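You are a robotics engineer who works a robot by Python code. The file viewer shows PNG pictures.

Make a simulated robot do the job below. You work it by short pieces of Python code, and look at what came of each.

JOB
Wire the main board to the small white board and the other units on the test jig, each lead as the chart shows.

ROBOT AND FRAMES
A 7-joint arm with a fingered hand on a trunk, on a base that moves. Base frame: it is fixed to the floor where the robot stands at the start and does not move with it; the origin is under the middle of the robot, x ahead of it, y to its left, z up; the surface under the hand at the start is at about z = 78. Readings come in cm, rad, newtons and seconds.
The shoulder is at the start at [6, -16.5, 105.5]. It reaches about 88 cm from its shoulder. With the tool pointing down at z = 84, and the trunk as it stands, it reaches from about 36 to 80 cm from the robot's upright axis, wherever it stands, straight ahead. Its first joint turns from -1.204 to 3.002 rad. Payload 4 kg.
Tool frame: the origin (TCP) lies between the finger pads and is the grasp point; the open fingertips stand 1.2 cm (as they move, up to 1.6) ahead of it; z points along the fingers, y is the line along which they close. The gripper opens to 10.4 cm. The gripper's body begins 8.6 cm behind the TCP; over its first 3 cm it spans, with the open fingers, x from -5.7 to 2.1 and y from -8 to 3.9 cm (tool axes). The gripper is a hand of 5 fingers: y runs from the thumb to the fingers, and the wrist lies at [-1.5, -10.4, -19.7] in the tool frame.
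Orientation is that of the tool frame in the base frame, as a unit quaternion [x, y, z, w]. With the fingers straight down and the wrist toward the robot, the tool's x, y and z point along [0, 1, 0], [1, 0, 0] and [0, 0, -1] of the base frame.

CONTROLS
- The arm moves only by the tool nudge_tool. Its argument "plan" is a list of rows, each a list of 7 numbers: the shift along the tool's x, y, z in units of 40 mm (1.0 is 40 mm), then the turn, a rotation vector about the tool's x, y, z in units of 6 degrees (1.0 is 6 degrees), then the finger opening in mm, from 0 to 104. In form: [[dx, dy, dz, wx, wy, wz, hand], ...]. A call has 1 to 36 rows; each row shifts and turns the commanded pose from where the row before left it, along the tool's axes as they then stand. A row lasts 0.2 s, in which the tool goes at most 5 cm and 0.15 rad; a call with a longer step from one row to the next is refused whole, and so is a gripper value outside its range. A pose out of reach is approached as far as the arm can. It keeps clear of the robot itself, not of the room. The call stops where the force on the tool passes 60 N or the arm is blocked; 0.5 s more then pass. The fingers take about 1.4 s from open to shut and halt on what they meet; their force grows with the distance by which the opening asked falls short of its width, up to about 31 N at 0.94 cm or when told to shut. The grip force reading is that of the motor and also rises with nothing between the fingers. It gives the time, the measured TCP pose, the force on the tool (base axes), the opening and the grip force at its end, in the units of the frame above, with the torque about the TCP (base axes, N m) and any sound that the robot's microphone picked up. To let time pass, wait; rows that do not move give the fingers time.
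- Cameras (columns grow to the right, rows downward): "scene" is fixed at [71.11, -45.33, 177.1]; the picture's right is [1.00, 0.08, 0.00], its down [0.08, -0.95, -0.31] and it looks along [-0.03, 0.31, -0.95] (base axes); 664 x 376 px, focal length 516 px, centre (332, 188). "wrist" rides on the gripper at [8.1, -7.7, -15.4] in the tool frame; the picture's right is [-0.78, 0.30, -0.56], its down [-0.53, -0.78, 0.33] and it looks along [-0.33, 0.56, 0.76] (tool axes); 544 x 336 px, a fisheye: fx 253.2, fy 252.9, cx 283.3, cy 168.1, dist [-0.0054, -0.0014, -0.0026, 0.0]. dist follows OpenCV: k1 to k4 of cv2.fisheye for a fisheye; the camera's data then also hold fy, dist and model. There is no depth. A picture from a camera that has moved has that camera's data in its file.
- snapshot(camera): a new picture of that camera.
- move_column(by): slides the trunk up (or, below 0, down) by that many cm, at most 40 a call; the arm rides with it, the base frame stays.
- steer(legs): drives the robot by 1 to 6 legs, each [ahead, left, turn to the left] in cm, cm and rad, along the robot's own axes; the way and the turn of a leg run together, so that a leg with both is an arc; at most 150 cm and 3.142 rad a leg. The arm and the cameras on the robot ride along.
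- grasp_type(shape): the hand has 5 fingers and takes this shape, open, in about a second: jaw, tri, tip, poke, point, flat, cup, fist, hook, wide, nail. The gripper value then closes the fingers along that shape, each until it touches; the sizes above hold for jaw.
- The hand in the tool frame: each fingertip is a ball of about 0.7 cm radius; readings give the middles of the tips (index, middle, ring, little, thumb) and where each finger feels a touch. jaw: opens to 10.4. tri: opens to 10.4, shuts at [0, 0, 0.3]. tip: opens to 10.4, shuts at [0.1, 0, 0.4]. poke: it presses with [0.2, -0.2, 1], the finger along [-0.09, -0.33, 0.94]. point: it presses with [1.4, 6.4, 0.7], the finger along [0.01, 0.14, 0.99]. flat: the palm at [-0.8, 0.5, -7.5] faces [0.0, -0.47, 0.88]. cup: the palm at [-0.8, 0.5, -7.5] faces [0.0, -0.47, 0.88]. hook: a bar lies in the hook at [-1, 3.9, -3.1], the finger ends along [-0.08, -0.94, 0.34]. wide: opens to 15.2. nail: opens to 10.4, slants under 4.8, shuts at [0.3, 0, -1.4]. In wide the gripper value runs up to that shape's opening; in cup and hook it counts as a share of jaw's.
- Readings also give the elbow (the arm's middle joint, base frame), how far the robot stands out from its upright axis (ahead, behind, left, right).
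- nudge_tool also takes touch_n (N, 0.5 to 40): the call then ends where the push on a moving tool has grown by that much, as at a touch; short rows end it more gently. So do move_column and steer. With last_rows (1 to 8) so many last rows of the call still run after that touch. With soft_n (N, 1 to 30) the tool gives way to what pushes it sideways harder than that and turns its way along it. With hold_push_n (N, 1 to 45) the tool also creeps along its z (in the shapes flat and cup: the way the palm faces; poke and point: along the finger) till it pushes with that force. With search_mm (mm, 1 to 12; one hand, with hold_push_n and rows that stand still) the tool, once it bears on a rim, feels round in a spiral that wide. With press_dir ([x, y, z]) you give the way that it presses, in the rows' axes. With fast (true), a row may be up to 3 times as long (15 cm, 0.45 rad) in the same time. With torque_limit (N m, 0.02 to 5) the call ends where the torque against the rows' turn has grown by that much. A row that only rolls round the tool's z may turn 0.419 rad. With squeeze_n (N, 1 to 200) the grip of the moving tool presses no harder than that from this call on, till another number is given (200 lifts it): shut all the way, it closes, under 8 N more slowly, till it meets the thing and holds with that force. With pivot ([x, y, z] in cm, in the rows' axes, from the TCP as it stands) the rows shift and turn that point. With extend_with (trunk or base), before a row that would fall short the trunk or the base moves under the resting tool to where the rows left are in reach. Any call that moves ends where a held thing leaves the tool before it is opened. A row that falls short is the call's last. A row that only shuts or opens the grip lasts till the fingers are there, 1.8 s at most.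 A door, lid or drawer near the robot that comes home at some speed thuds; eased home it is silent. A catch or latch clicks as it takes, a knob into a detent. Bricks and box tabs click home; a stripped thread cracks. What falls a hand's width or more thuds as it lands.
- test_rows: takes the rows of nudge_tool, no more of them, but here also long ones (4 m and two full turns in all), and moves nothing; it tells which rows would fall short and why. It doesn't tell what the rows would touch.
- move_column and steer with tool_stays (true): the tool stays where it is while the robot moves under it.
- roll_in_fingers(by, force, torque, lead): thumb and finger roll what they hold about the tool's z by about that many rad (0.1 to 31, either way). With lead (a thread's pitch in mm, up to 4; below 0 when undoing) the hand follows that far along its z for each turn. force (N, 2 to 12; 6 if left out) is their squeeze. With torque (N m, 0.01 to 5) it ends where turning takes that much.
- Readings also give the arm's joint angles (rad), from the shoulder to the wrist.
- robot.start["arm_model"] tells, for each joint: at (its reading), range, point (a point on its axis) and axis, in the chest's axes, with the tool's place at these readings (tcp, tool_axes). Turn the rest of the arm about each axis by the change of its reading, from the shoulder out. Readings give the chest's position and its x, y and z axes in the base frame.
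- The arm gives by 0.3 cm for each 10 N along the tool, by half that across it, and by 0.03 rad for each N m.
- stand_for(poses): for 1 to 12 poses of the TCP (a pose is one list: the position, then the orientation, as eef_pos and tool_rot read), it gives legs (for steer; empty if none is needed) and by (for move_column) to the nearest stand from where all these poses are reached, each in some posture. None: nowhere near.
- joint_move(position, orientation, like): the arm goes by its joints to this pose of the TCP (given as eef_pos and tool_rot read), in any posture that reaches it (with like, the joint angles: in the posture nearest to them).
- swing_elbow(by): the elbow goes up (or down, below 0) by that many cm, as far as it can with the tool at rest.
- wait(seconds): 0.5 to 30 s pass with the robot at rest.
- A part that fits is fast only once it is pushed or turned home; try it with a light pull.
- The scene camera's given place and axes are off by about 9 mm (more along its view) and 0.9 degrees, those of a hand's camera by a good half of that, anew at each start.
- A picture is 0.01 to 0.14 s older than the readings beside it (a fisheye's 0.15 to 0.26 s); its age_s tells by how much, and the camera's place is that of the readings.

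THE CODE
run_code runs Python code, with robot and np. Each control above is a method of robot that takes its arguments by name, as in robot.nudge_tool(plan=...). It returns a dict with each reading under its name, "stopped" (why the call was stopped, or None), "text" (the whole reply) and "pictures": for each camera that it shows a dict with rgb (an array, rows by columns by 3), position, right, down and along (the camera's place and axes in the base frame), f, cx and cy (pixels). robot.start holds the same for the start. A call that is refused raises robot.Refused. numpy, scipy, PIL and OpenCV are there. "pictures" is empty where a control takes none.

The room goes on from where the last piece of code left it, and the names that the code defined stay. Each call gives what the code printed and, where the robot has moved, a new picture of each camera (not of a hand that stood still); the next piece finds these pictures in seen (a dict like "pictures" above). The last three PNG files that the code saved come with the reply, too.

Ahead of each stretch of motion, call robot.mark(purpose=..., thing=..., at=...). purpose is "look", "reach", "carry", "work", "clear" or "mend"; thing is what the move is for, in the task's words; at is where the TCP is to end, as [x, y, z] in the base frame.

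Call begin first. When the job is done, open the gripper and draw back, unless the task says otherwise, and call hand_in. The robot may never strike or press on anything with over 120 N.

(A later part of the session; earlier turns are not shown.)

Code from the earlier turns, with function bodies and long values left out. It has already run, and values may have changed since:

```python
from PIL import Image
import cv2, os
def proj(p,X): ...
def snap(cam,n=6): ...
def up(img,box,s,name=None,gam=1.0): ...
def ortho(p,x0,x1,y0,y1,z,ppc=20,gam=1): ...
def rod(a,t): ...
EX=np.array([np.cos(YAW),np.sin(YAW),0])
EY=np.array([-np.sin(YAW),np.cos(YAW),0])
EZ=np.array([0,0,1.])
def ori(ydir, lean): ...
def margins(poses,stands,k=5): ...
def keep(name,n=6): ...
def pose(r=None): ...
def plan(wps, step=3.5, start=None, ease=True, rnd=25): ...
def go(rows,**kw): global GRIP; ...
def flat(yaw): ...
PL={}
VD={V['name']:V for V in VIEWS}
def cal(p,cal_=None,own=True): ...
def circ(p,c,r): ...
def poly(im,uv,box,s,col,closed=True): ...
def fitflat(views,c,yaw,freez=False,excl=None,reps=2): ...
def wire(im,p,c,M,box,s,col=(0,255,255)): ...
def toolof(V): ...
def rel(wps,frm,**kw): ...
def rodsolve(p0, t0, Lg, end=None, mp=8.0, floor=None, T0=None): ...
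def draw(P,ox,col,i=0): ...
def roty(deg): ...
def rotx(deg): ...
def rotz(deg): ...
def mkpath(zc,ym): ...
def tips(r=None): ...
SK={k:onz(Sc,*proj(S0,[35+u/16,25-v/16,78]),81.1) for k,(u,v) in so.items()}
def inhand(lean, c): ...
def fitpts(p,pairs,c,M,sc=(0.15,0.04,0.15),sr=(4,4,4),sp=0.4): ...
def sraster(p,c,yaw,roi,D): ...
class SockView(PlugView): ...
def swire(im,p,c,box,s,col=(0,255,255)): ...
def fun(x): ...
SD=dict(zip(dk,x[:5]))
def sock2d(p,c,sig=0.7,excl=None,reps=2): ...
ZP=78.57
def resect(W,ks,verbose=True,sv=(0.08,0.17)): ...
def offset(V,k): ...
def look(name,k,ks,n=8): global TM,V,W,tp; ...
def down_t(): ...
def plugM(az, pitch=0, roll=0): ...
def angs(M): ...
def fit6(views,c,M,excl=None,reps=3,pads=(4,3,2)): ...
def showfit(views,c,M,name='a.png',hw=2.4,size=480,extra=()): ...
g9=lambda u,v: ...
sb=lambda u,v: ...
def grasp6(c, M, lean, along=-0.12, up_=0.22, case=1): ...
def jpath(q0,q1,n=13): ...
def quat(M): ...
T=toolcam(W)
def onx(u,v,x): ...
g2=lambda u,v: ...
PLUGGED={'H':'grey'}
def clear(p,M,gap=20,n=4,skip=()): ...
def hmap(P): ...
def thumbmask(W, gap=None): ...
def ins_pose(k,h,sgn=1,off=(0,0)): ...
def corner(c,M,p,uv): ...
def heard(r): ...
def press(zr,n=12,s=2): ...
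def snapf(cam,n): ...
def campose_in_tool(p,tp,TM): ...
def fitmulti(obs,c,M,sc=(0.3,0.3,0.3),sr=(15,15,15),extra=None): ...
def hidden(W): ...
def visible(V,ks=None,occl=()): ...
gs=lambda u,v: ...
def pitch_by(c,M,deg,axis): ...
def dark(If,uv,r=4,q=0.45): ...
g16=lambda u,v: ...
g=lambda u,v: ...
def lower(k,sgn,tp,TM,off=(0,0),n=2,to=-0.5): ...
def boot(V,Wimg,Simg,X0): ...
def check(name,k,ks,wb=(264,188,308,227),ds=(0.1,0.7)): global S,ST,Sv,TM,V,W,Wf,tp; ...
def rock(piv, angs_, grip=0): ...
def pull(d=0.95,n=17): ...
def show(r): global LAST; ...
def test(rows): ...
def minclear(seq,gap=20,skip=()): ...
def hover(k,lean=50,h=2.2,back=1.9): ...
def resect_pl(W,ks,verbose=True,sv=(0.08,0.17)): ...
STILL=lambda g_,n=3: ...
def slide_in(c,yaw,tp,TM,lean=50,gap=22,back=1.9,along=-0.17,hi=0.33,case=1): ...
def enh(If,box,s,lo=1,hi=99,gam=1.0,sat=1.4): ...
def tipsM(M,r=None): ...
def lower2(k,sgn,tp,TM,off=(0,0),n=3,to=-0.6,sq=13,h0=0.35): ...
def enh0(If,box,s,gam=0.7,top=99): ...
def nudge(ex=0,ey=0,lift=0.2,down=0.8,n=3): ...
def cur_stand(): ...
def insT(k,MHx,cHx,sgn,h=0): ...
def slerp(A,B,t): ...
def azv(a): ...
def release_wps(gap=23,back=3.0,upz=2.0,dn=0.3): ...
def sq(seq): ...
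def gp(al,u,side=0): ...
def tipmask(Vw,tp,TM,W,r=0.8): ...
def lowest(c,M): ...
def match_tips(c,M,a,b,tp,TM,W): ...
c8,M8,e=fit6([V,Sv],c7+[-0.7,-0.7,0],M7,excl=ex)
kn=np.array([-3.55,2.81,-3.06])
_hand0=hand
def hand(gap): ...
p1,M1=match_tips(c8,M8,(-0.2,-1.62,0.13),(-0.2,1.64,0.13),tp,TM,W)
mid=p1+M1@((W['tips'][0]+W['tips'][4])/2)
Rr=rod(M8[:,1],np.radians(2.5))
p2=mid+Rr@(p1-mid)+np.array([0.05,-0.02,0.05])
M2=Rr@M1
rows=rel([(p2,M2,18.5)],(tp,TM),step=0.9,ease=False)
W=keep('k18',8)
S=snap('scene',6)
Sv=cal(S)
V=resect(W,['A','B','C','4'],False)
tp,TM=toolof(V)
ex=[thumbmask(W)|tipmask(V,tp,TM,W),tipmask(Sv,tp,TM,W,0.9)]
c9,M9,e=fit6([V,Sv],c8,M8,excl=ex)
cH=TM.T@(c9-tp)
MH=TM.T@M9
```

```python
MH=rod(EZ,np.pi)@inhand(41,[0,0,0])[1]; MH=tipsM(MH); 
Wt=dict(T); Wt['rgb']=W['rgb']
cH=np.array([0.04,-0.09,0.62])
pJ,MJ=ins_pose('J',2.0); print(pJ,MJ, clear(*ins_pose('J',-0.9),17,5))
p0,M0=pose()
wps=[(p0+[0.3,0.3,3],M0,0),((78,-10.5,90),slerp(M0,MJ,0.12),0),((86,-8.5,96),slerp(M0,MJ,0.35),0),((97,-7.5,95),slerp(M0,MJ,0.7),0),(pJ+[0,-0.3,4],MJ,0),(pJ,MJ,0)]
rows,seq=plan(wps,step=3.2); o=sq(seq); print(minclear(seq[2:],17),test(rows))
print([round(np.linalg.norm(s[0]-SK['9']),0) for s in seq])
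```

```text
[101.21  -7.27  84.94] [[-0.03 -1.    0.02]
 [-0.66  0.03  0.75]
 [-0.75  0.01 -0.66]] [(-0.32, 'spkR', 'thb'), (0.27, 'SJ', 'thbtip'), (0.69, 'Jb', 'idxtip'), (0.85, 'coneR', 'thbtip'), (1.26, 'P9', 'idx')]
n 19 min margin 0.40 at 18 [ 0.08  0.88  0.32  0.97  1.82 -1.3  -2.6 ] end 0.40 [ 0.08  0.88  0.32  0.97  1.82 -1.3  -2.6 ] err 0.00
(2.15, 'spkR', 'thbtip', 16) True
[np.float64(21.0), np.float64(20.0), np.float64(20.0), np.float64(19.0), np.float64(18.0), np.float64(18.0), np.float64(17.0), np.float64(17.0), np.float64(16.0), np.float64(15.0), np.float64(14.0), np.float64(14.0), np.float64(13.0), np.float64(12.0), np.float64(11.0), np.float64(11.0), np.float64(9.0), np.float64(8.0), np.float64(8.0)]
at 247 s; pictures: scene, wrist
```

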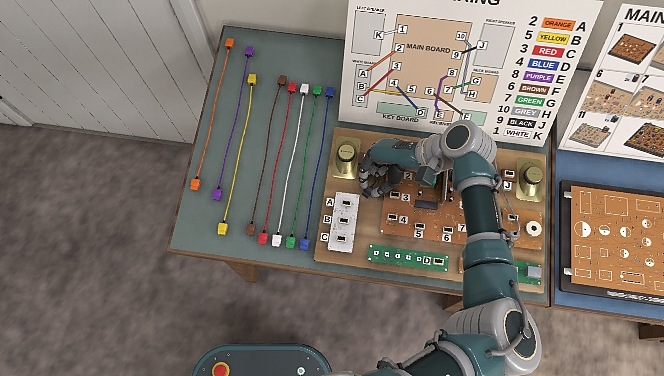

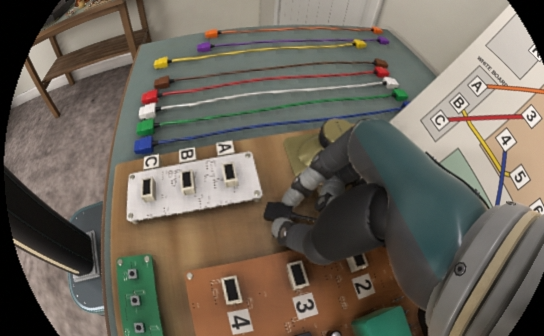

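```python
wps=[(p0+[0.3,0.3,3],M0,0),((77.5,-10,92),slerp(M0,MJ,0.12),0),((86,-6.5,101),slerp(M0,MJ,0.35),0),((97.5,-6,99),slerp(M0,MJ,0.7),0),(pJ+[0,0,5],MJ,0),(pJ,MJ,0)]
rows,seq=plan(wps,step=3.2); o=sq(seq); mc=minclear(seq[2:],17); print(mc)
i=max(j for j,s in enumerate(seq) if s[0][2]>93); print(i,seq[i][0])
if mc[0]>1 and test(rows):
    go(rows[:i+1]); tips(); REST=rows[i+1:]
    S=snap('scene',4); Image.fromarray(up(S['rgb'],(380,100,560,260),6,None,0.8)).save('a.png')
```

```text
n 21 min margin 0.40 at 20 [ 0.08  0.89  0.3   0.97  1.83 -1.29 -2.6 ] end 0.40 [ 0.08  0.89  0.3   0.97  1.83 -1.29 -2.6 ] err 0.00
(2.15, 'spkR', 'thbtip', 18)
15 [99.16 -6.57 94.94]
t 250.9 p [99.16, -6.56, 94.83] F [0.3, -0.3, -0.4] grip 5.4 q [0.02, 1.15, 0.17, 1.23, 1.96, -1.23, -2.08]  
tips [0.06, 1.26, 0.33] [0.01, -1.34, 0.3] touch [[-0.06, 0.83, 0.3], None, None, None, [-0.01, -0.84, 0.26]]
at 251 s; pictures: scene, wrist, a.png
```

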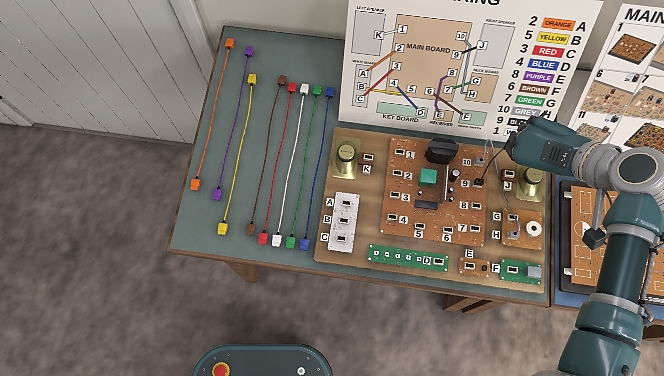

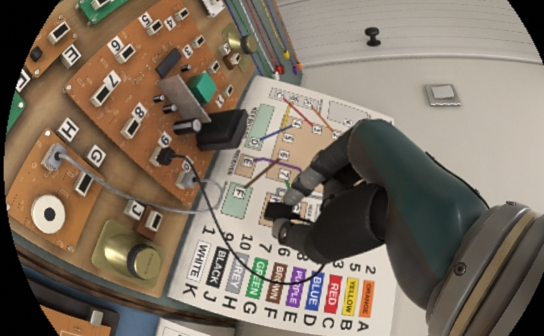

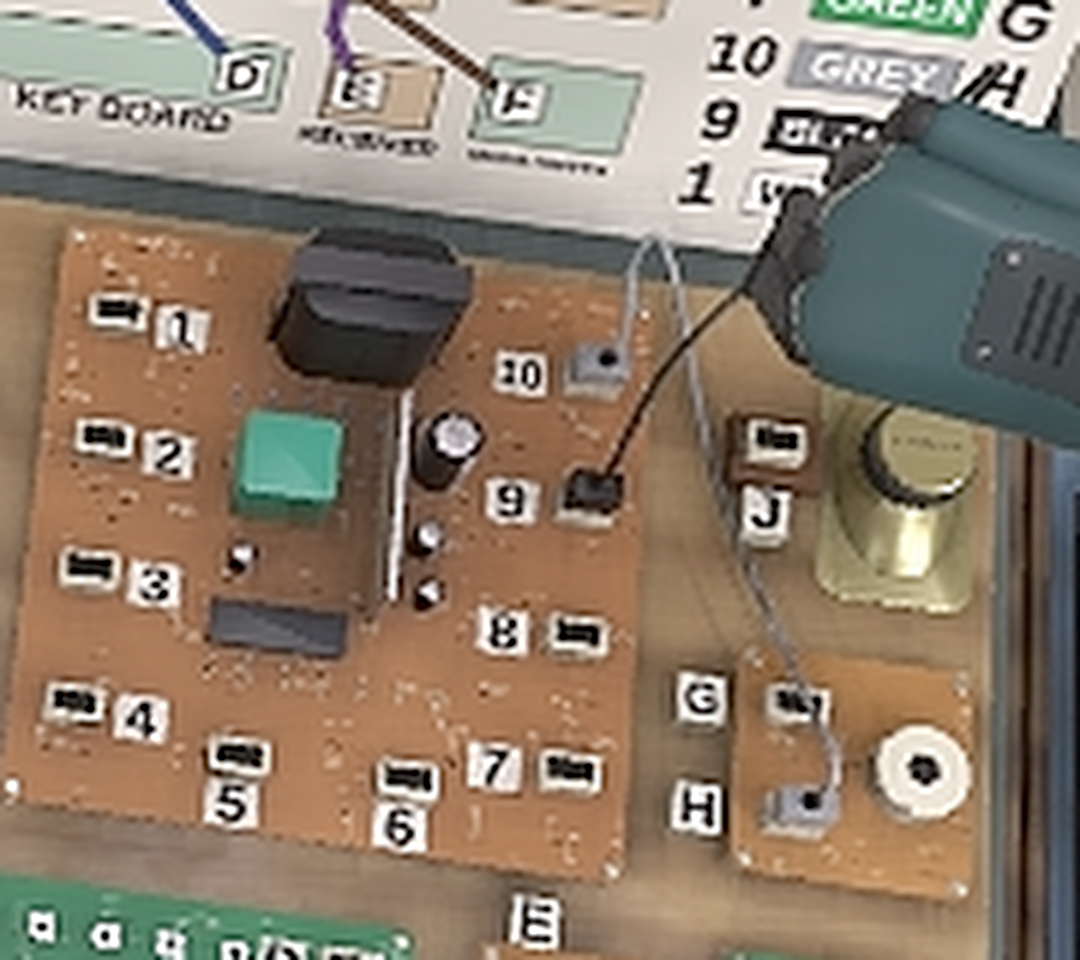

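```python
Wa=keep('k19',6)
go(REST+STILL(0,2)); tips()
W=keep('k20',8); VD['k20']=W; S=snap('scene',6); Sv=cal(S)
print(visible(cal(W,own=False)))
Image.fromarray(cv2.resize(W['rgb'],None,fx=2,fy=2,interpolation=cv2.INTER_CUBIC)).save('b.png')
wb=(236,186,306,240); a=[]
for Wx in (Wa,W):
    im=enh0(Wx['rgb'],wb,11,0.7); i2=im.copy(); wire(i2,T,cH,MH,wb,11); a.append(np.hstack([im,i2]))
Image.fromarray(np.vstack(a)).save('a.png')
```

```text
t 252.5 p [101.16, -7.28, 84.79] F [-1.2, -0.5, -0.1] grip 4.8 q [0.03, 0.94, 0.22, 1.0, 1.95, -1.22, -2.61]  
tips [0.06, 1.26, 0.33] [0.15, -1.46, 0.31] touch [[0.12, 0.78, 0.43], None, None, None, [0.1, -0.73, 0.35]]
['7', 'G']
at 253 s; pictures: scene, wrist, b.png, a.png
```

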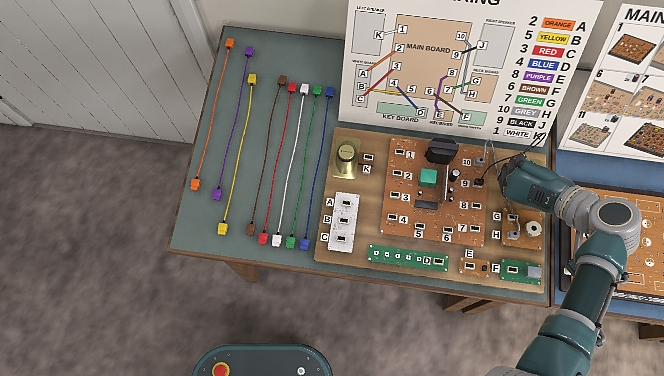

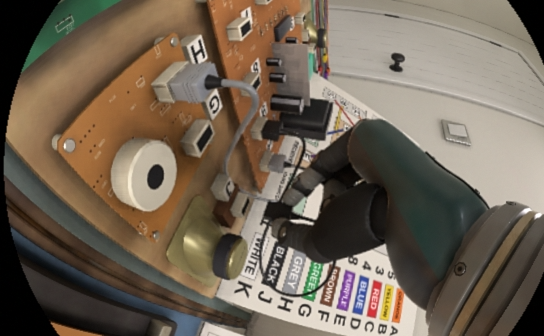

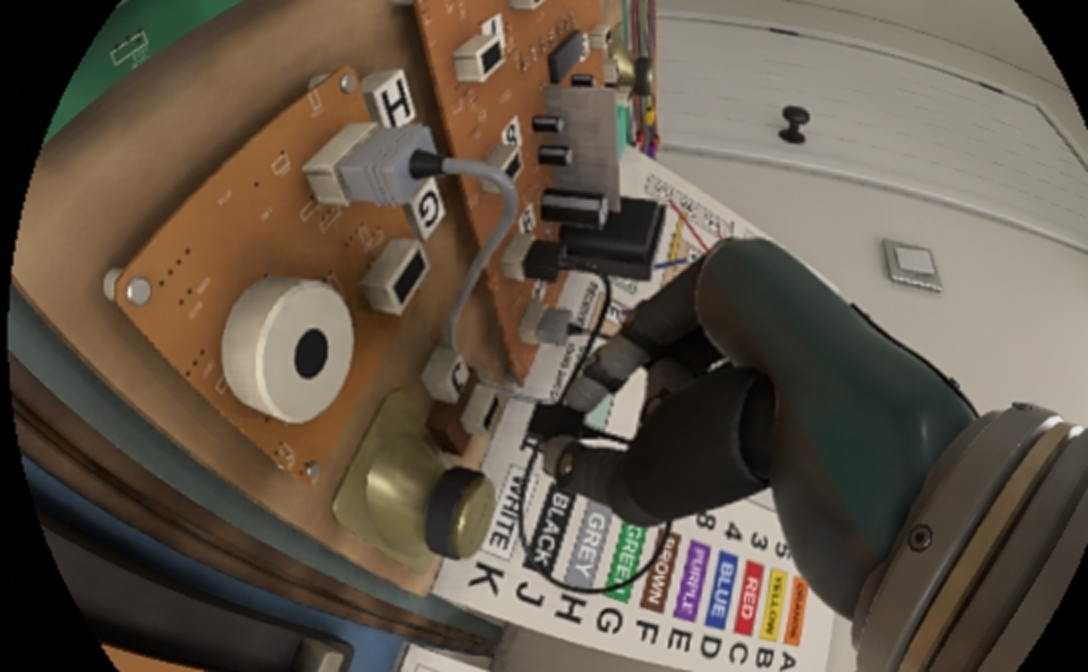

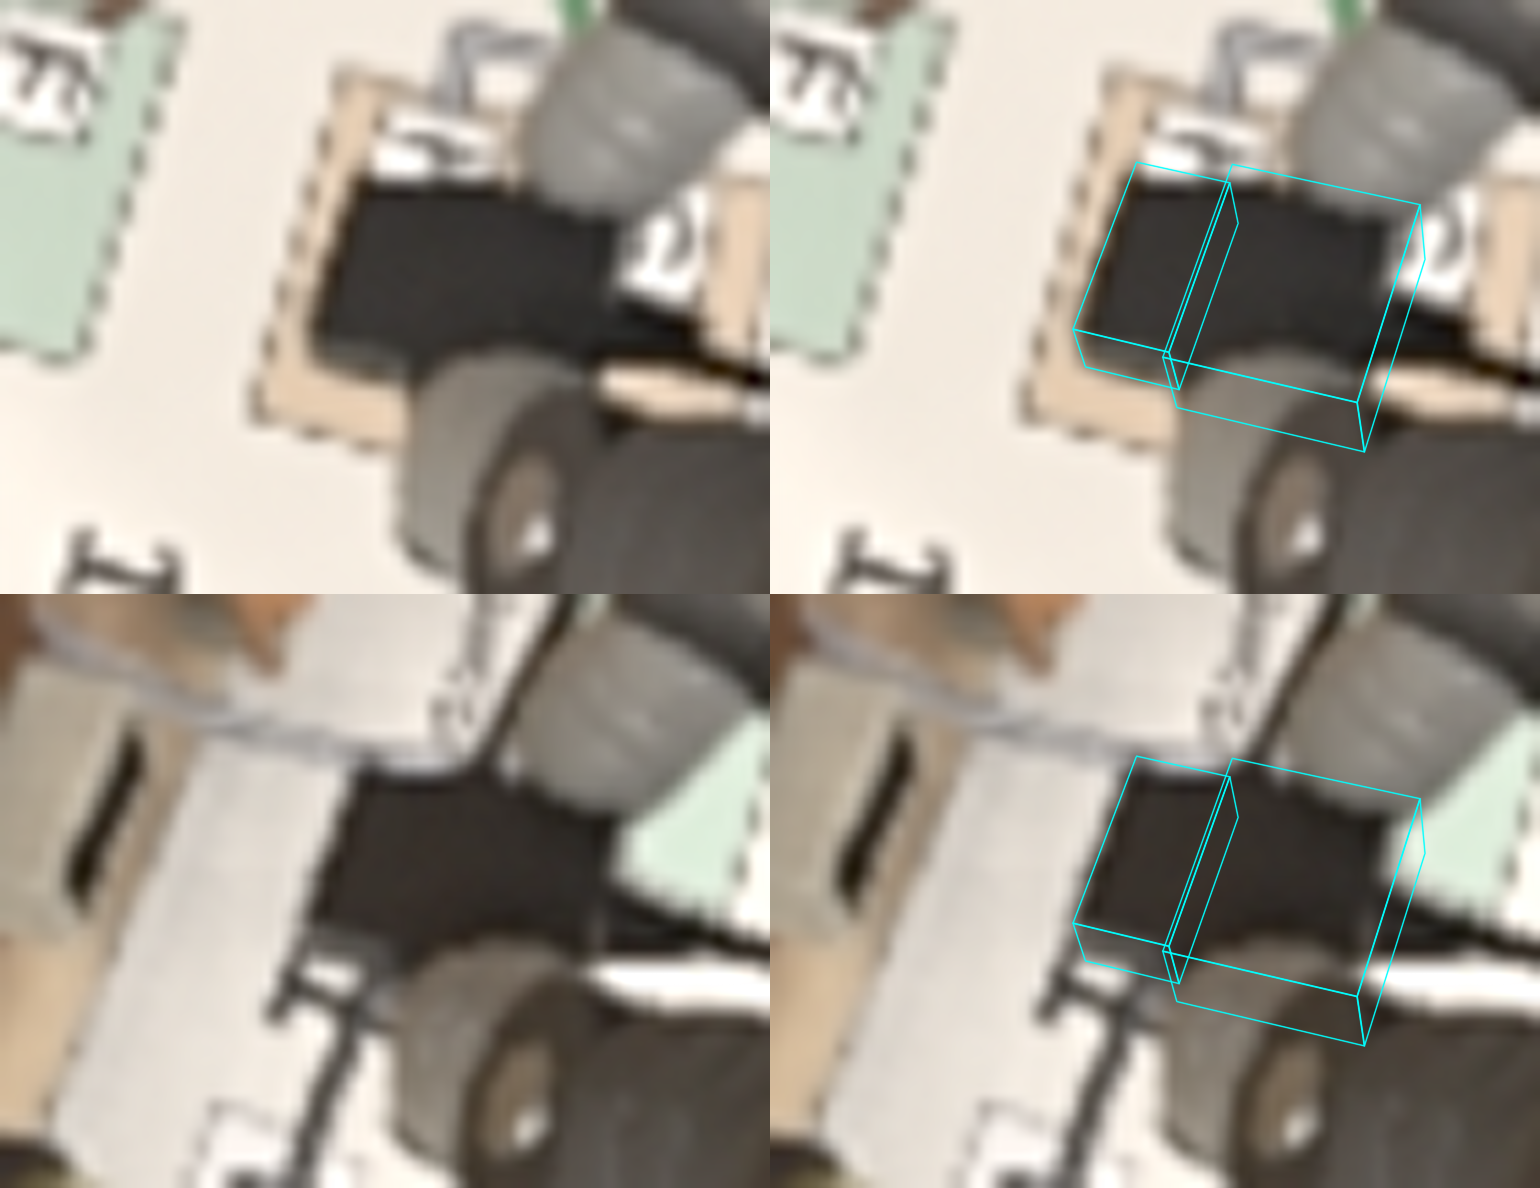

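```python
cH=np.array([0.03,-0.11,0.62])
V=resect(W,['J','G','7']); tp,TM=offset(V,'J')
wb=(228,186,298,236); s=16; im=enh0(W['rgb'],wb,s,0.8); swire(im,V,SK['J'],wb,s,(255,0,0))
poly(im,proj(V,np.array([SK['J']+EX*a*SD['Wi']/2+EY*b*SD['Ti']/2 for a,b in((-1,-1),(1,-1),(1,1),(-1,1))])),np.array(wb),s,(255,255,0)); wire(im,T,cH,MH,wb,s)
Image.fromarray(im).save('a.png')
```

```text
resect  J(0.1,0.9|8) G(0.4,1.2|11) 7(0.6,-0.1|16) 
  x [-0.04 -0.06  0.07  0.    0.02 -0.05] res [0.2 0.2 0.3]
nose tip - socket (ex,ey,z): -0.10 -0.01 1.79  nose lean x 0.0 y -0.3 yaw -0.2  tool-reading [-0.08  0.02 -0.06]
at 253 s; pictures: a.png
```

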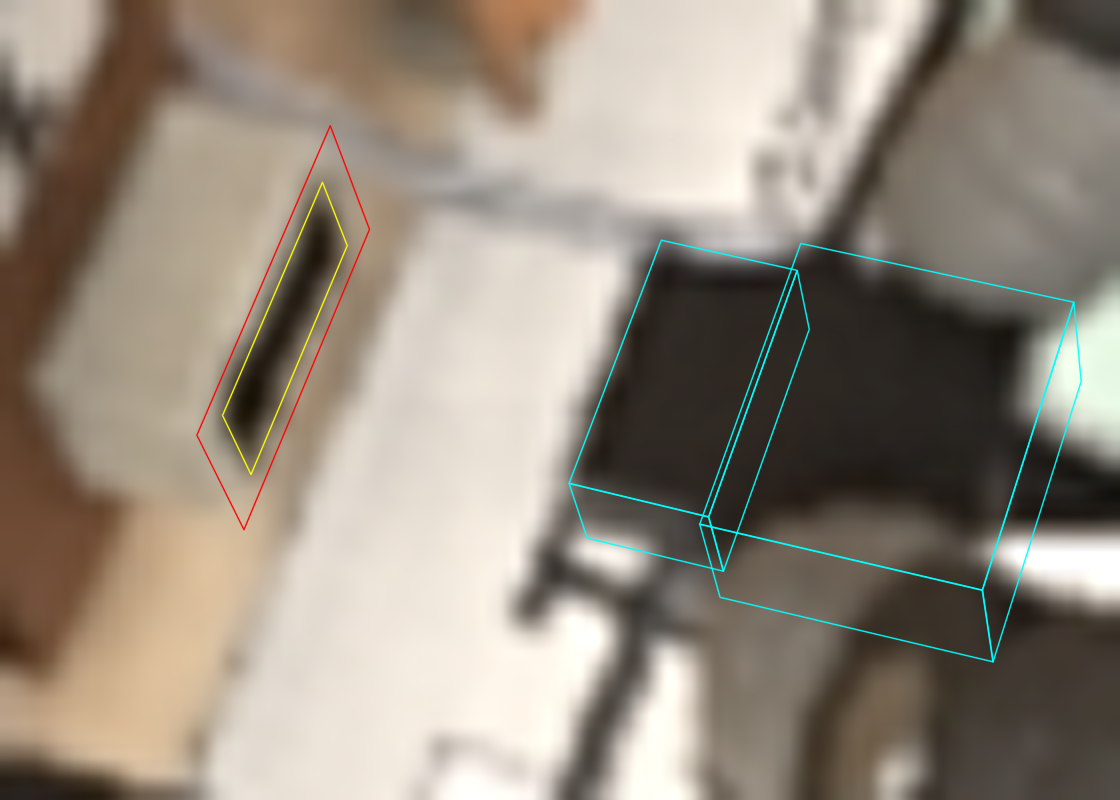

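```python
zr=lower2('J',1,tp,TM,(0,0.0)); tips()
def side(name,k,ks,wb=(246,186,306,236),s=12):
    global W,V,tp,TM,S,Sv
    W=keep(name,8); VD[name]=W; V=resect(W,ks,False); tp,TM=offset(V,k); S=snap('scene',3); Sv=cal(S)
    im=enh0(W['rgb'],wb,s,0.75); i2=im.copy(); swire(i2,V,SK[k],wb,s,(255,0,0)); wire(i2,T,cH,MH,wb,s)
    Image.fromarray(np.hstack([im,i2])).save('a.png')
side('k21','J',['G','7'])
```

```text
t 255.7 p [101.36, -7.16, 83.03] F [-1.0, -0.8, 2.8] grip 11.1 q [0.09, 0.91, 0.2, 0.91, 1.94, -1.25, -2.69]  STOP stopped in row 12: the force on the tool changed by as much 
depth 0.04 []
tips [0.06, 1.26, 0.33] [0.1, -1.28, 0.34] touch [[0.07, 0.8, 0.36], None, None, None, [0.06, -0.8, 0.38]]
nose tip - socket (ex,ey,z): 0.06 0.13 -0.04  nose lean x -0.1 y 0.3 yaw 0.3  tool-reading [-0.1  -0.   -0.14]
at 256 s; pictures: scene, wrist, a.png
```

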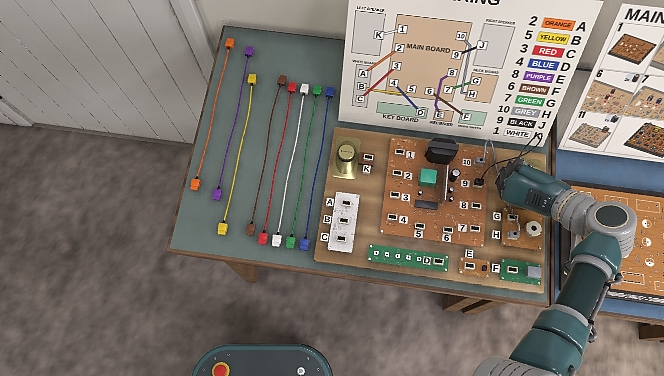

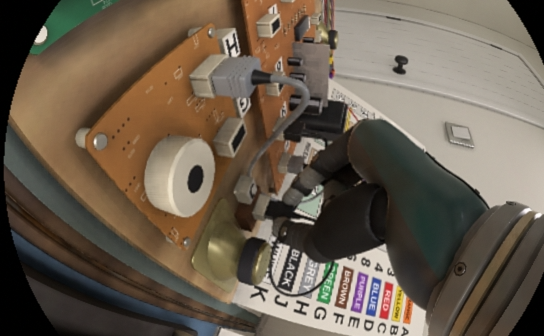

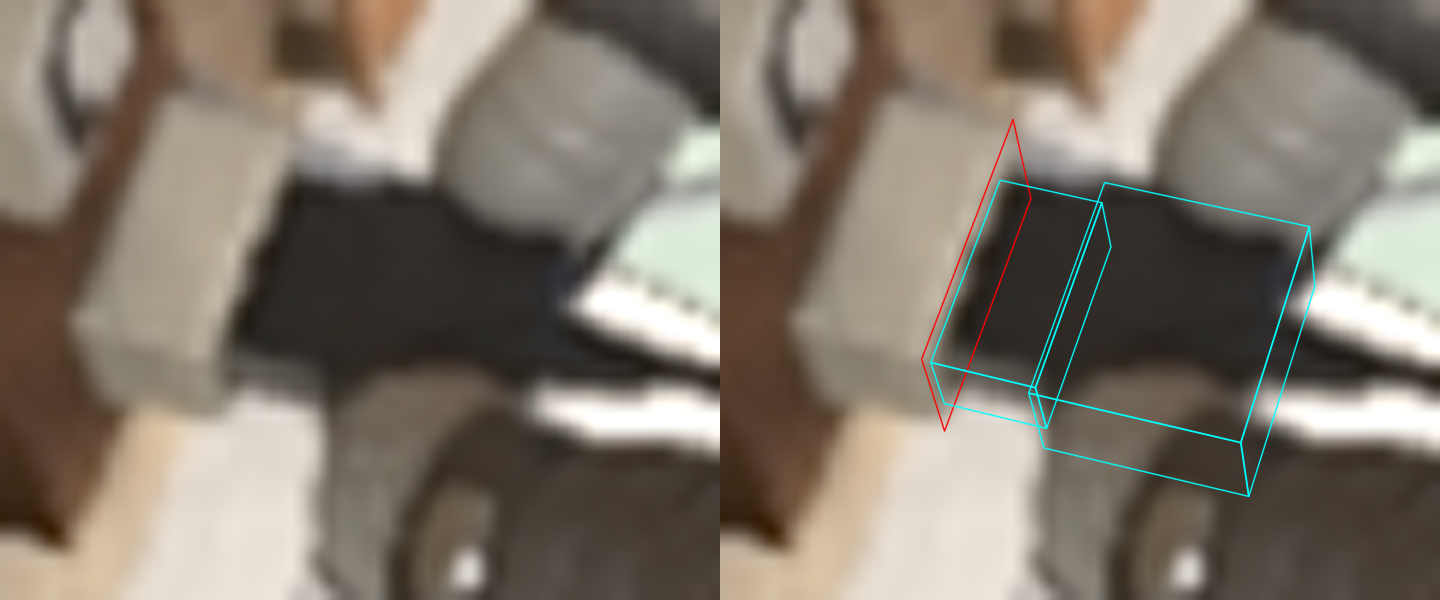

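```python
nudge(-0.02,-0.12,lift=0.15); tips(); side('k22','J',['G','7'])
```

```text
t 257.9 p [101.34, -7.42, 82.99] F [0.7, 0.5, 0.8] grip 12.4 q [0.08, 0.91, 0.2, 0.92, 1.94, -1.24, -2.68]  STOP stopped in row 8: the force on the tool changed by as much a
moved ex -0.01 ey -0.26 depth -0.00
tips [0.1, 1.24, 0.43] [0.1, -1.28, 0.34] touch [[0.2, 0.77, 0.38], None, None, None, [0.07, -0.83, 0.33]]
nose tip - socket (ex,ey,z): 0.09 -0.01 -0.09  nose lean x -0.1 y 0.2 yaw 0.2  tool-reading [-0.06  0.13 -0.14]
at 258 s; pictures: scene, wrist, a.png
```

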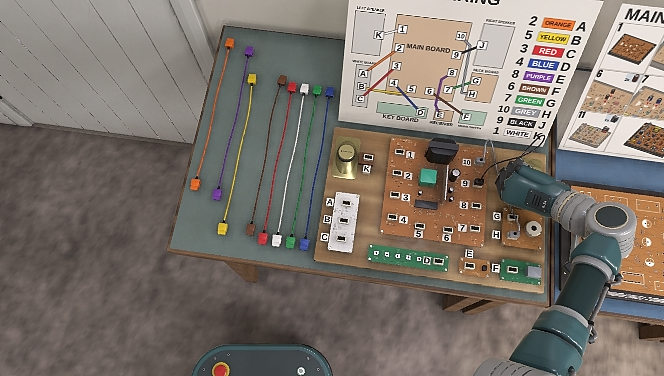

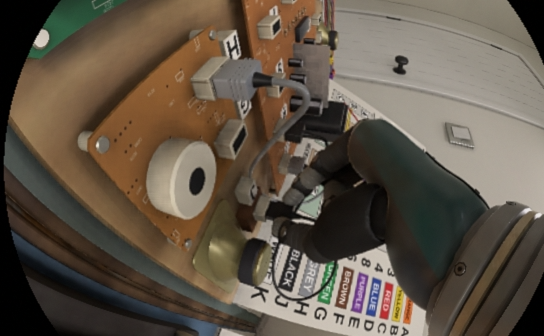

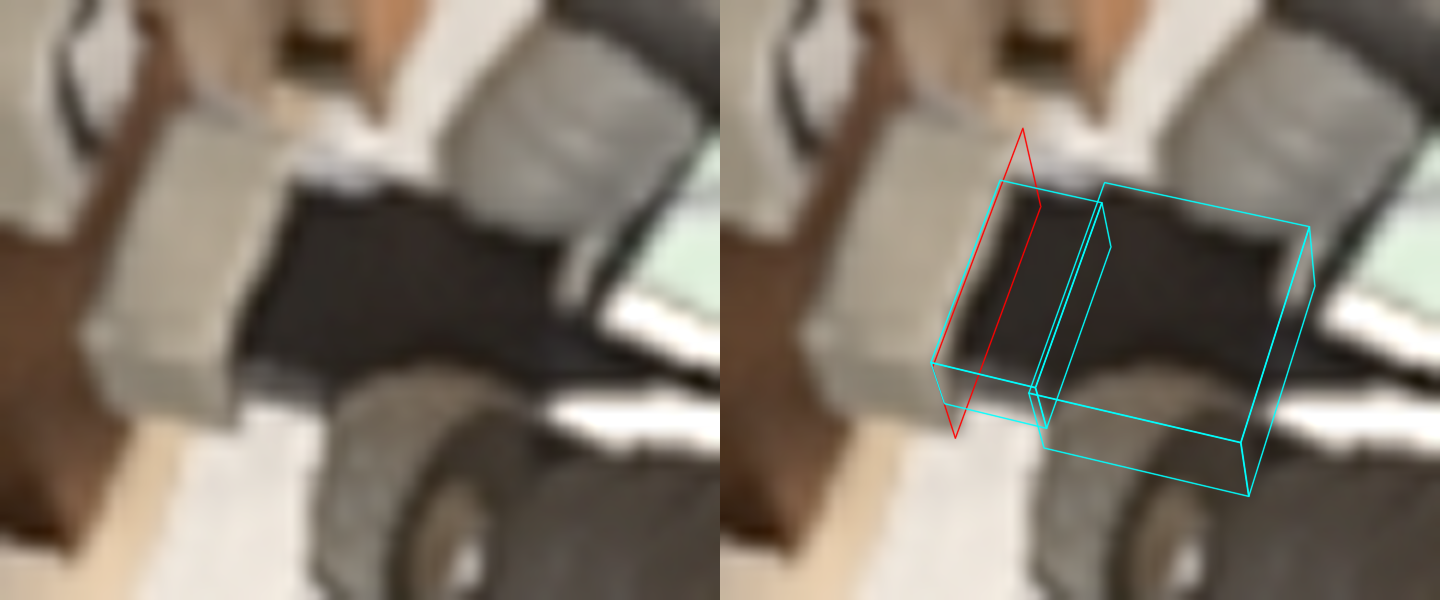

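```python
def pdir(k=0.12):
    p0,M0=pose(); h=M0[:,2]*[1,1,0]; h/=np.linalg.norm(h); d=-EZ+k*h; d/=np.linalg.norm(d); return [float(v) for v in M0.T@d]
def push(n,rows=6,k=0.12):
    p0=pose()[0]; r=go([[0]*7]*rows,hold_push_n=n,press_dir=pdir(k)); d=pose()[0]-p0; print('push %g: depth %.2f moved ex %.2f ey %.2f'%(n,pose()[0][2]-zr,d@EX,d@EY),'tq',r['wrist_torque']); return r
robot.mark(purpose='work',thing='press black plug home in socket J',at=list(map(float,pose()[0]-EZ*0.75)))
r=push(7,5)
if pose()[0][2]-zr<-0.4: r=push(13,7)
tips(); side('k23','J',['G','7'])
```

```text
t 259.1 p [101.32, -7.21, 82.65] F [0.8, -0.8, 5.2] grip 12.8 q [0.09, 0.9, 0.2, 0.9, 1.93, -1.25, -2.7]  
push 7: depth -0.34 moved ex -0.03 ey 0.21 tq [0.03, 0.04, 0.0]
tips [0.09, 1.29, 0.41] [-0.02, -1.25, 0.32] touch [[0.06, 0.82, 0.48], None, None, None, [0.01, -0.78, 0.24]]
nose tip - socket (ex,ey,z): -0.05 0.07 -0.27  nose lean x -0.2 y 0.4 yaw 0.3  tool-reading [-0.17 -0.01  0.01]
at 259 s; pictures: scene, wrist, a.png
```

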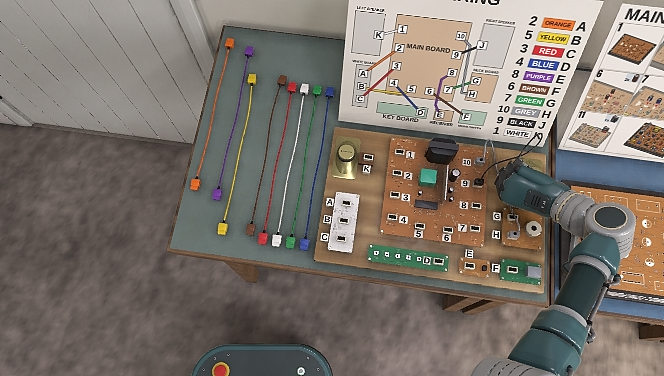

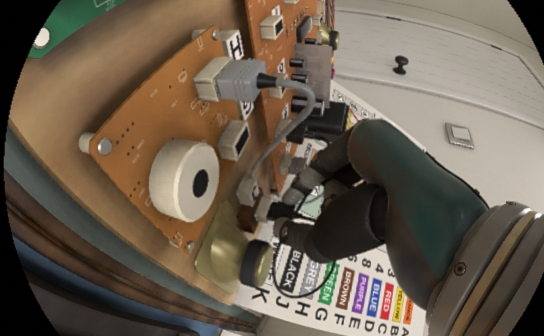

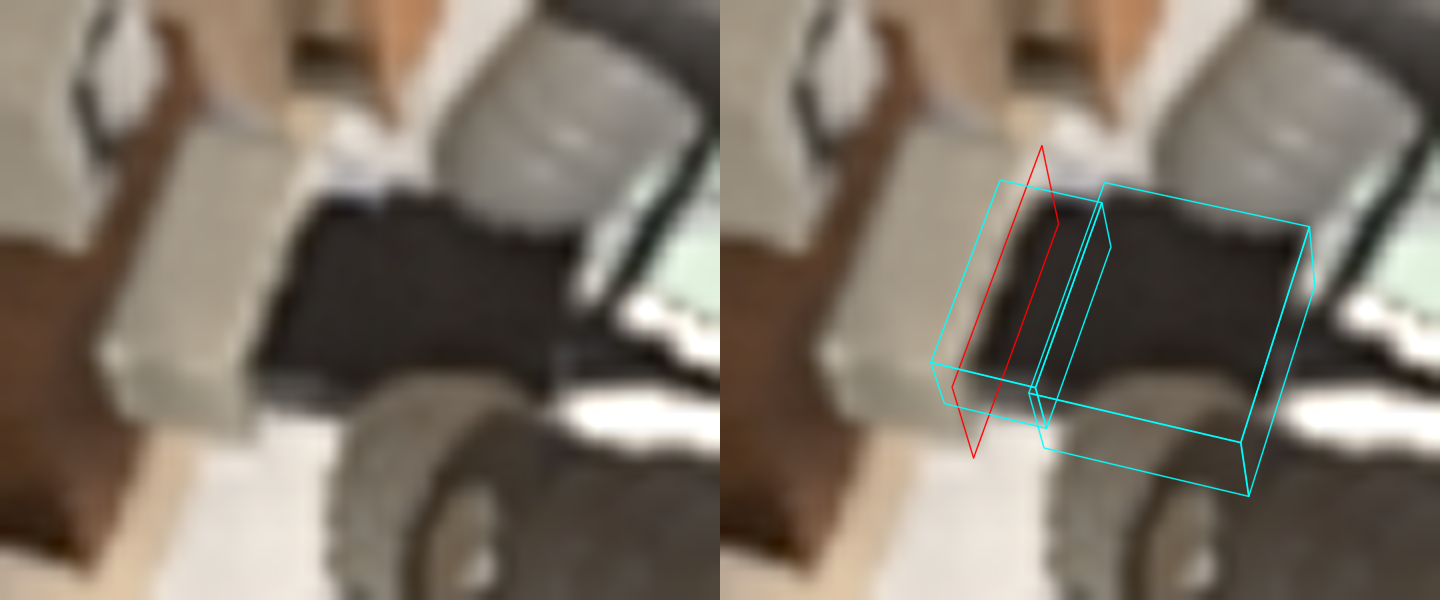

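```python
r=push(13,8,0.08); tips(); side('k24','J',['G','7'])
```

```text
t 261.0 p [101.29, -7.25, 82.12] F [0.8, -4.7, 10.9] grip 12.7 q [0.11, 0.89, 0.19, 0.87, 1.93, -1.25, -2.72] ['heard: snap'] 
push 13: depth -0.87 moved ex -0.03 ey -0.04 tq [0.01, 0.03, 0.01]
tips [0.19, 1.19, 0.44] [-0.02, -1.25, 0.32] touch [[0.06, 0.8, 0.4], None, None, None, [0.0, -0.84, 0.31]]
nose tip - socket (ex,ey,z): 0.03 0.06 -0.85  nose lean x -0.1 y 0.6 yaw 0.2  tool-reading [-0.06  0.02 -0.04]
at 261 s; pictures: scene, wrist, a.png
```

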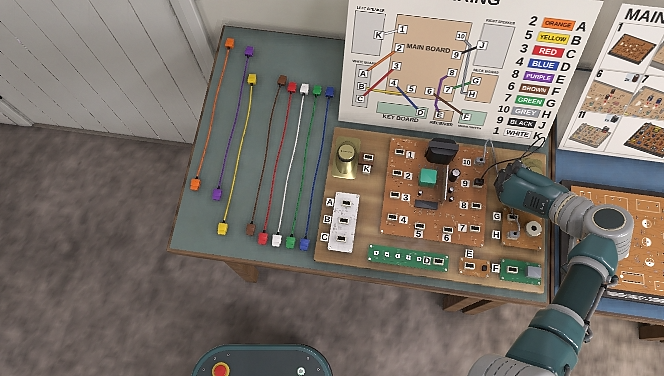

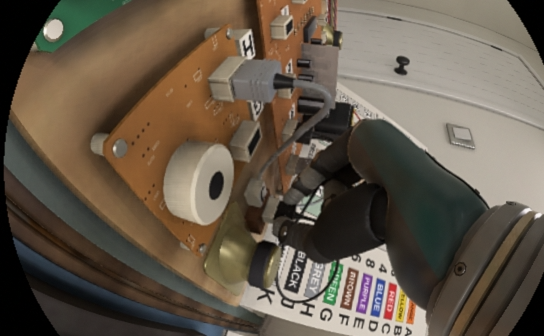

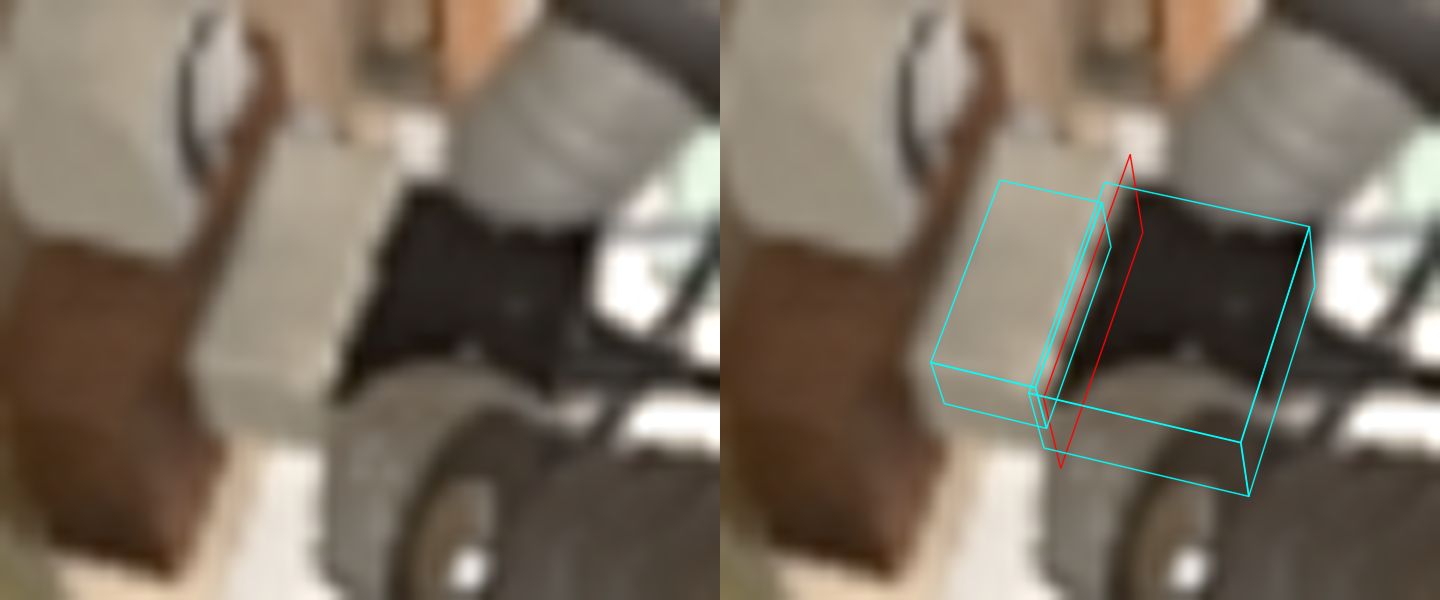

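```python
robot.mark(purpose='work',thing='light pull on black plug in socket J',at=list(map(float,pose()[0]+EZ*0.3)))
r=pull(1.1,17); print('depth %.2f'%(pose()[0][2]-zr)); PLUGGED['J']='black'
S=snap('scene',8); Sv=cal(S)
for k in PL:
    if k.split('_')[0] in('grey','black'): continue
    c_,y_,e=fitflat([Sv],PL[k]['c'],PL[k]['yaw'],reps=2); print(k,np.round(PL[k]['c'],2),round(np.degrees(PL[k]['yaw'])),'->',np.round(c_-PL[k]['c'],2),round(np.degrees(y_)),round(e,1))
Image.fromarray(ortho(Sv,34,110,-32,24,78.8,16,0.85)).save('a.png')
```

```text
t 263.1 p [101.09, -7.33, 82.37] F [0.6, 1.3, -3.5] grip 13.3 q [0.09, 0.9, 0.2, 0.9, 1.93, -1.25, -2.69]  
rose 0.25 []
depth -0.62
orange_f [41.79 19.22 78.58] 87 -> [-0.03  0.05  0.  ] 87 8.6
orange_n [ 39.89 -13.11  78.58] -93 -> [-0.05  0.01  0.  ] -92 11.1
purple_f [46.34 17.52 78.57] 87 -> [0.01 0.06 0.  ] 84 8.8
purple_n [ 44.57 -14.83  78.57] -93 -> [-0.03 -0.02  0.  ] -93 8.0
yellow_f [48.55  9.98 78.56] 87 -> [-0.63  0.79  0.  ] 93 14.5
yellow_n [ 46.67 -22.48  78.57] -93 -> [-0.01  0.72  0.  ] -92 14.9
brown_f [53.91  9.72 78.56] 87 -> [0.36 1.34 0.  ] 79 10.3
brown_n [ 52.01 -22.77  78.79] -93 -> [0.09 1.07 0.  ] -87 7.5
red_f [56.62  9.52 78.57] 87 -> [-0.01 -0.    0.  ] 86 11.9
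red_n [ 54.73 -22.98  78.57] -93 -> [-0.01  0.06  0.  ] -91 9.7
white_f [59.31  9.38 78.57] 87 -> [-0.01 -0.02  0.  ] 87 17.0
white_n [ 57.41 -23.09  78.57] -93 -> [-0.04  0.09  0.  ] -94 17.6
green_f [61.98  9.23 78.57] 87 -> [ 0.05 -0.    0.  ] 84 10.0
green_n [ 60.13 -23.34  78.57] -93 -> [0.02 0.09 0.  ] -92 10.1
blue_f [64.67  9.04 78.57] 87 -> [0.04 0.02 0.  ] 87 8.8
blue_n [ 62.79 -23.5   78.57] -93 -> [0.01 0.09 0.  ] -93 10.2
at 263 s; pictures: scene, wrist, a.png
```

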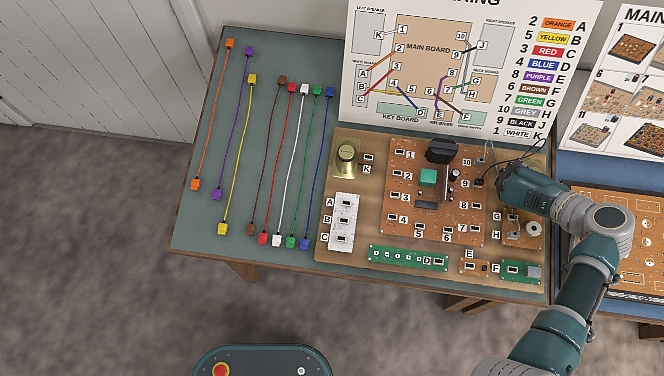

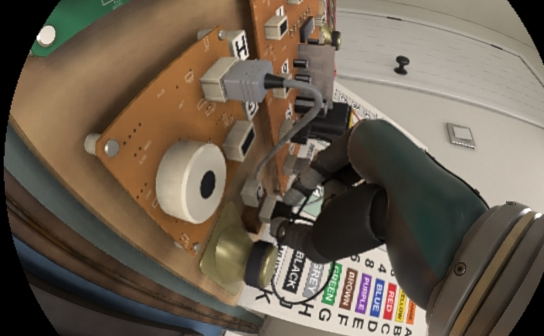

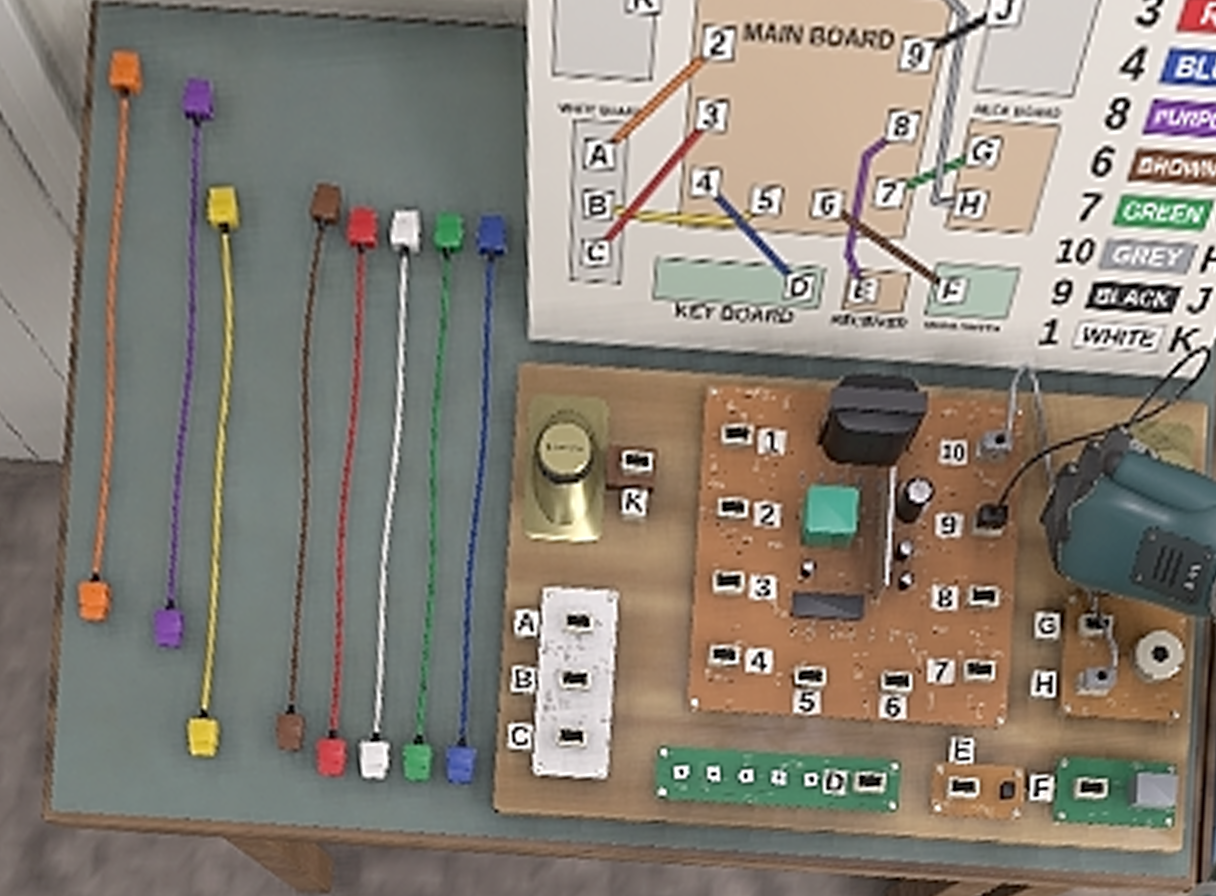

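```python
PL['purple_n']['c']=np.array([44.55,-14.84,ZP])
def pickpose(k,lean,case,along=-0.17,up_=0.28): return grasp6(PL[k]['c'],flat(PL[k]['yaw']),lean,along,up_,case)
pg,Mg=pickpose('purple_n',40,2); cHx=Mg.T@(PL['purple_n']['c']-pg); MHx=Mg.T@flat(PL['purple_n']['yaw'])
print(clear(pg,Mg,22,3))
ps=[(pg,Mg),((45,0,100),Mg),((50,-5,112),ori(-EX,-20)),((60,-15,112),ori(-EX,-10)),((74,-20,113),ori(-EX,-10)),((74,-20,113),ori(-EX,-40)),((85,-10,100),ori(-EX,-40)),((85,-10,100),ori(-EX,0)),insT('8',MHx,cHx,1),insT('E',MHx,cHx,1),insT('G',MHx,cHx,1),insT('7',MHx,cHx,1)]
st0=cur_stand()
stands=[st0,(st0[0],st0[1],st0[2],112),(st0[0],st0[1],st0[2],135),(40,-60.5,1.659,124),(45,-58,1.659,124),(45,-58,1.659,135),(58,-58,1.659,124),(58,-58,1.659,135),(45,-66,1.659,130)]
print(np.round(margins(ps,stands,8),2).T)
for k in ('8','G','7','E'): print(k,clear(*insT(k,MHx,cHx,1,-0.9),17,4))
MH1=inhand(50,[0,0,0])[1]
for k in ('8','G','7','E'): print(k,'case1',clear(*insT(k,MH1,np.array([0.13,0,0.55]),1,-0.9),17,4))
```

```text
[(0.64, 'table', 'litK'), (9.0, 'jig', 'idxtip'), (9.0, 'main', 'idxtip')]
[[ 0.69  0.63 -1.    0.73  0.8   0.43  0.61 -1.   -1.  ]
 [-1.   -1.   -1.   -1.    0.28 -1.   -1.   -1.   -1.  ]
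 [ 0.67  0.28  0.53  0.52  0.63  0.76  0.54  0.75  0.42]
 [ 0.6   0.43  0.62  0.5   0.63  0.61  0.59  0.57  0.68]
 [ 0.52  0.27  0.63  0.26  0.46  0.64  0.46  0.44  0.51]
 [ 0.21  0.06  0.39 -1.    0.11  0.27  0.44  0.48  0.13]
 [-1.   -1.   -1.   -1.   -1.   -1.    0.23  0.26 -1.  ]
 [ 0.53  0.44  0.8   0.43  0.48  0.73  0.81  0.82  0.45]
 [ 0.96  0.77  1.02  0.89  0.95  0.8   0.81  1.14  0.76]
 [ 0.84  0.54  1.1   0.88  0.86  0.96  0.6   0.84  0.93]
 [ 0.66  0.68  0.71  0.27  0.86 -1.    0.71  1.14 -1.  ]
 [ 0.95  0.59  1.06  0.94  0.94  0.78  0.72  1.05  0.94]]
8 [(0.27, 'S8', 'idxtip'), (1.13, 'main', 'idx'), (2.05, 'S7', 'thb'), (2.1, 'PH', 'thb')]
G [(0.27, 'SG', 'idxtip'), (0.34, 'neck', 'thb'), (0.68, 'neckb', 'idxtip'), (1.27, 'PH', 'thb')]
7 [(0.27, 'S7', 'idxtip'), (1.13, 'main', 'idx'), (1.62, 'S6', 'idx'), (2.16, 'jig', 'thb')]
E [(0.27, 'SE', 'idxtip'), (0.68, 'Eb', 'idxtip'), (1.9, 'keyb', 'idxtip'), (2.16, 'jig', 'thb')]
8 case1 [(0.23, 'S8', 'idxtip'), (1.27, 'main', 'litK'), (1.44, 'S7', 'rng'), (2.05, 'cap1', 'thb')]
G case1 [(0.23, 'SG', 'idxtip'), (0.43, 'PH', 'mid'), (0.47, 'neck', 'idxtip'), (0.64, 'neckb', 'thbtip')]
7 case1 [(0.23, 'S7', 'idxtip'), (1.23, 'SE', 'lit'), (1.24, 'Eb', 'litK'), (1.29, 'main', 'idx')]
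E case1 [(0.23, 'SE', 'idxtip'), (0.64, 'Eb', 'thbtip'), (1.87, 'keyb', 'thbtip'), (2.25, 'SD', 'thb')]
at 263 s; pictures: none, as the robot has not moved
```

```python
rows0,st,w=release_wps(dn=0.2)
ph,Mh=pickpose('purple_n',40,2,along=-1.7,up_=2.2)
wps=w+[((97,-13,92),slerp(st[1],Mh,0.2),23),((72,-15,95),slerp(st[1],Mh,0.62),23),(ph+[3,0.5,5],Mh,23),(ph,Mh,22)]
rows,seq=plan(wps,step=4,start=st); o=sq(seq); mc=minclear(seq[2:],23); print(mc)
if min(x[2] for x in o)>0.1 and mc[0]>1 and test(rows0+rows):
    robot.mark(purpose='clear',thing='black plug in socket J',at=list(map(float,w[0][0])))
    go(rows0+rows[:3])
    robot.mark(purpose='reach',thing='purple lead first plug',at=list(map(float,ph)))
    go(rows[3:]+STILL(22,2))
```

```text
n 20 min margin 0.34 at 0 [ 0.04  0.89  0.26  0.96  1.9  -1.26 -2.66] end 0.49 [ 0.86  0.21 -0.98  0.79  1.71 -1.52 -0.86] err 0.00
(2.56, 'table', 'litK', 17)
t 265.4 p [99.05, -11.34, 88.4] F [0.1, -0.7, 0.4] grip 0.0 q [-0.22, 1.03, 0.34, 1.27, 1.95, -1.21, -2.33]  
t 269.4 p [44.86, -12.88, 81.13] F [-1.8, -0.4, 0.6] grip 0.0 q [0.8, 0.19, -0.81, 0.83, 1.56, -1.58, -0.84]
at 269 s; pictures: scene, wrist
```

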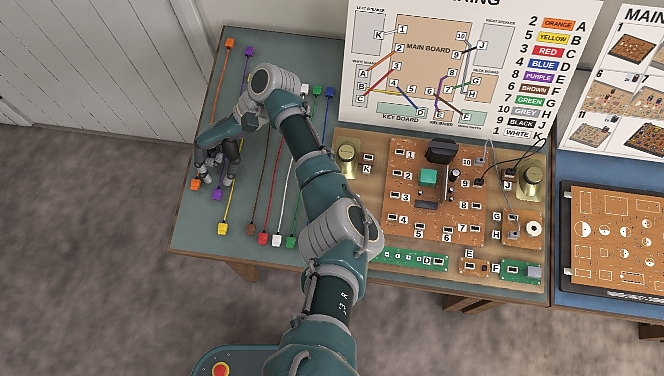

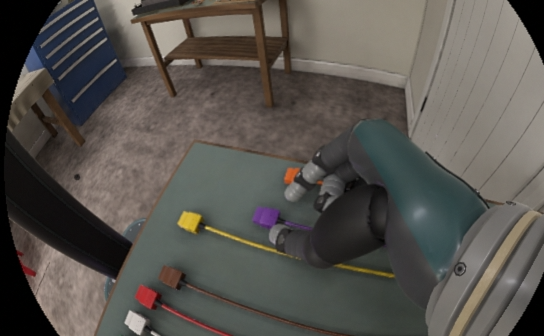

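```python
W=keep('p1',6); VD['p1']=W; S=snap('scene',4); Sv=cal(S)
V0=cal(W,own=False)
c1,y1,e=fitflat([V0],PL['purple_n']['c'],PL['purple_n']['yaw'],excl=[thumbmask(W)],reps=3); print(c1,np.degrees(y1),e)
showfit([V0,Sv],c1,flat(y1)); tp,TM=toolof(V0); print(tp-pose()[0])
```

```text
[ 44.65 -14.79  78.57] -90.6725973980283 6.526522483172588
[ 0. -0.  0.]
at 269 s; pictures: a.png
```

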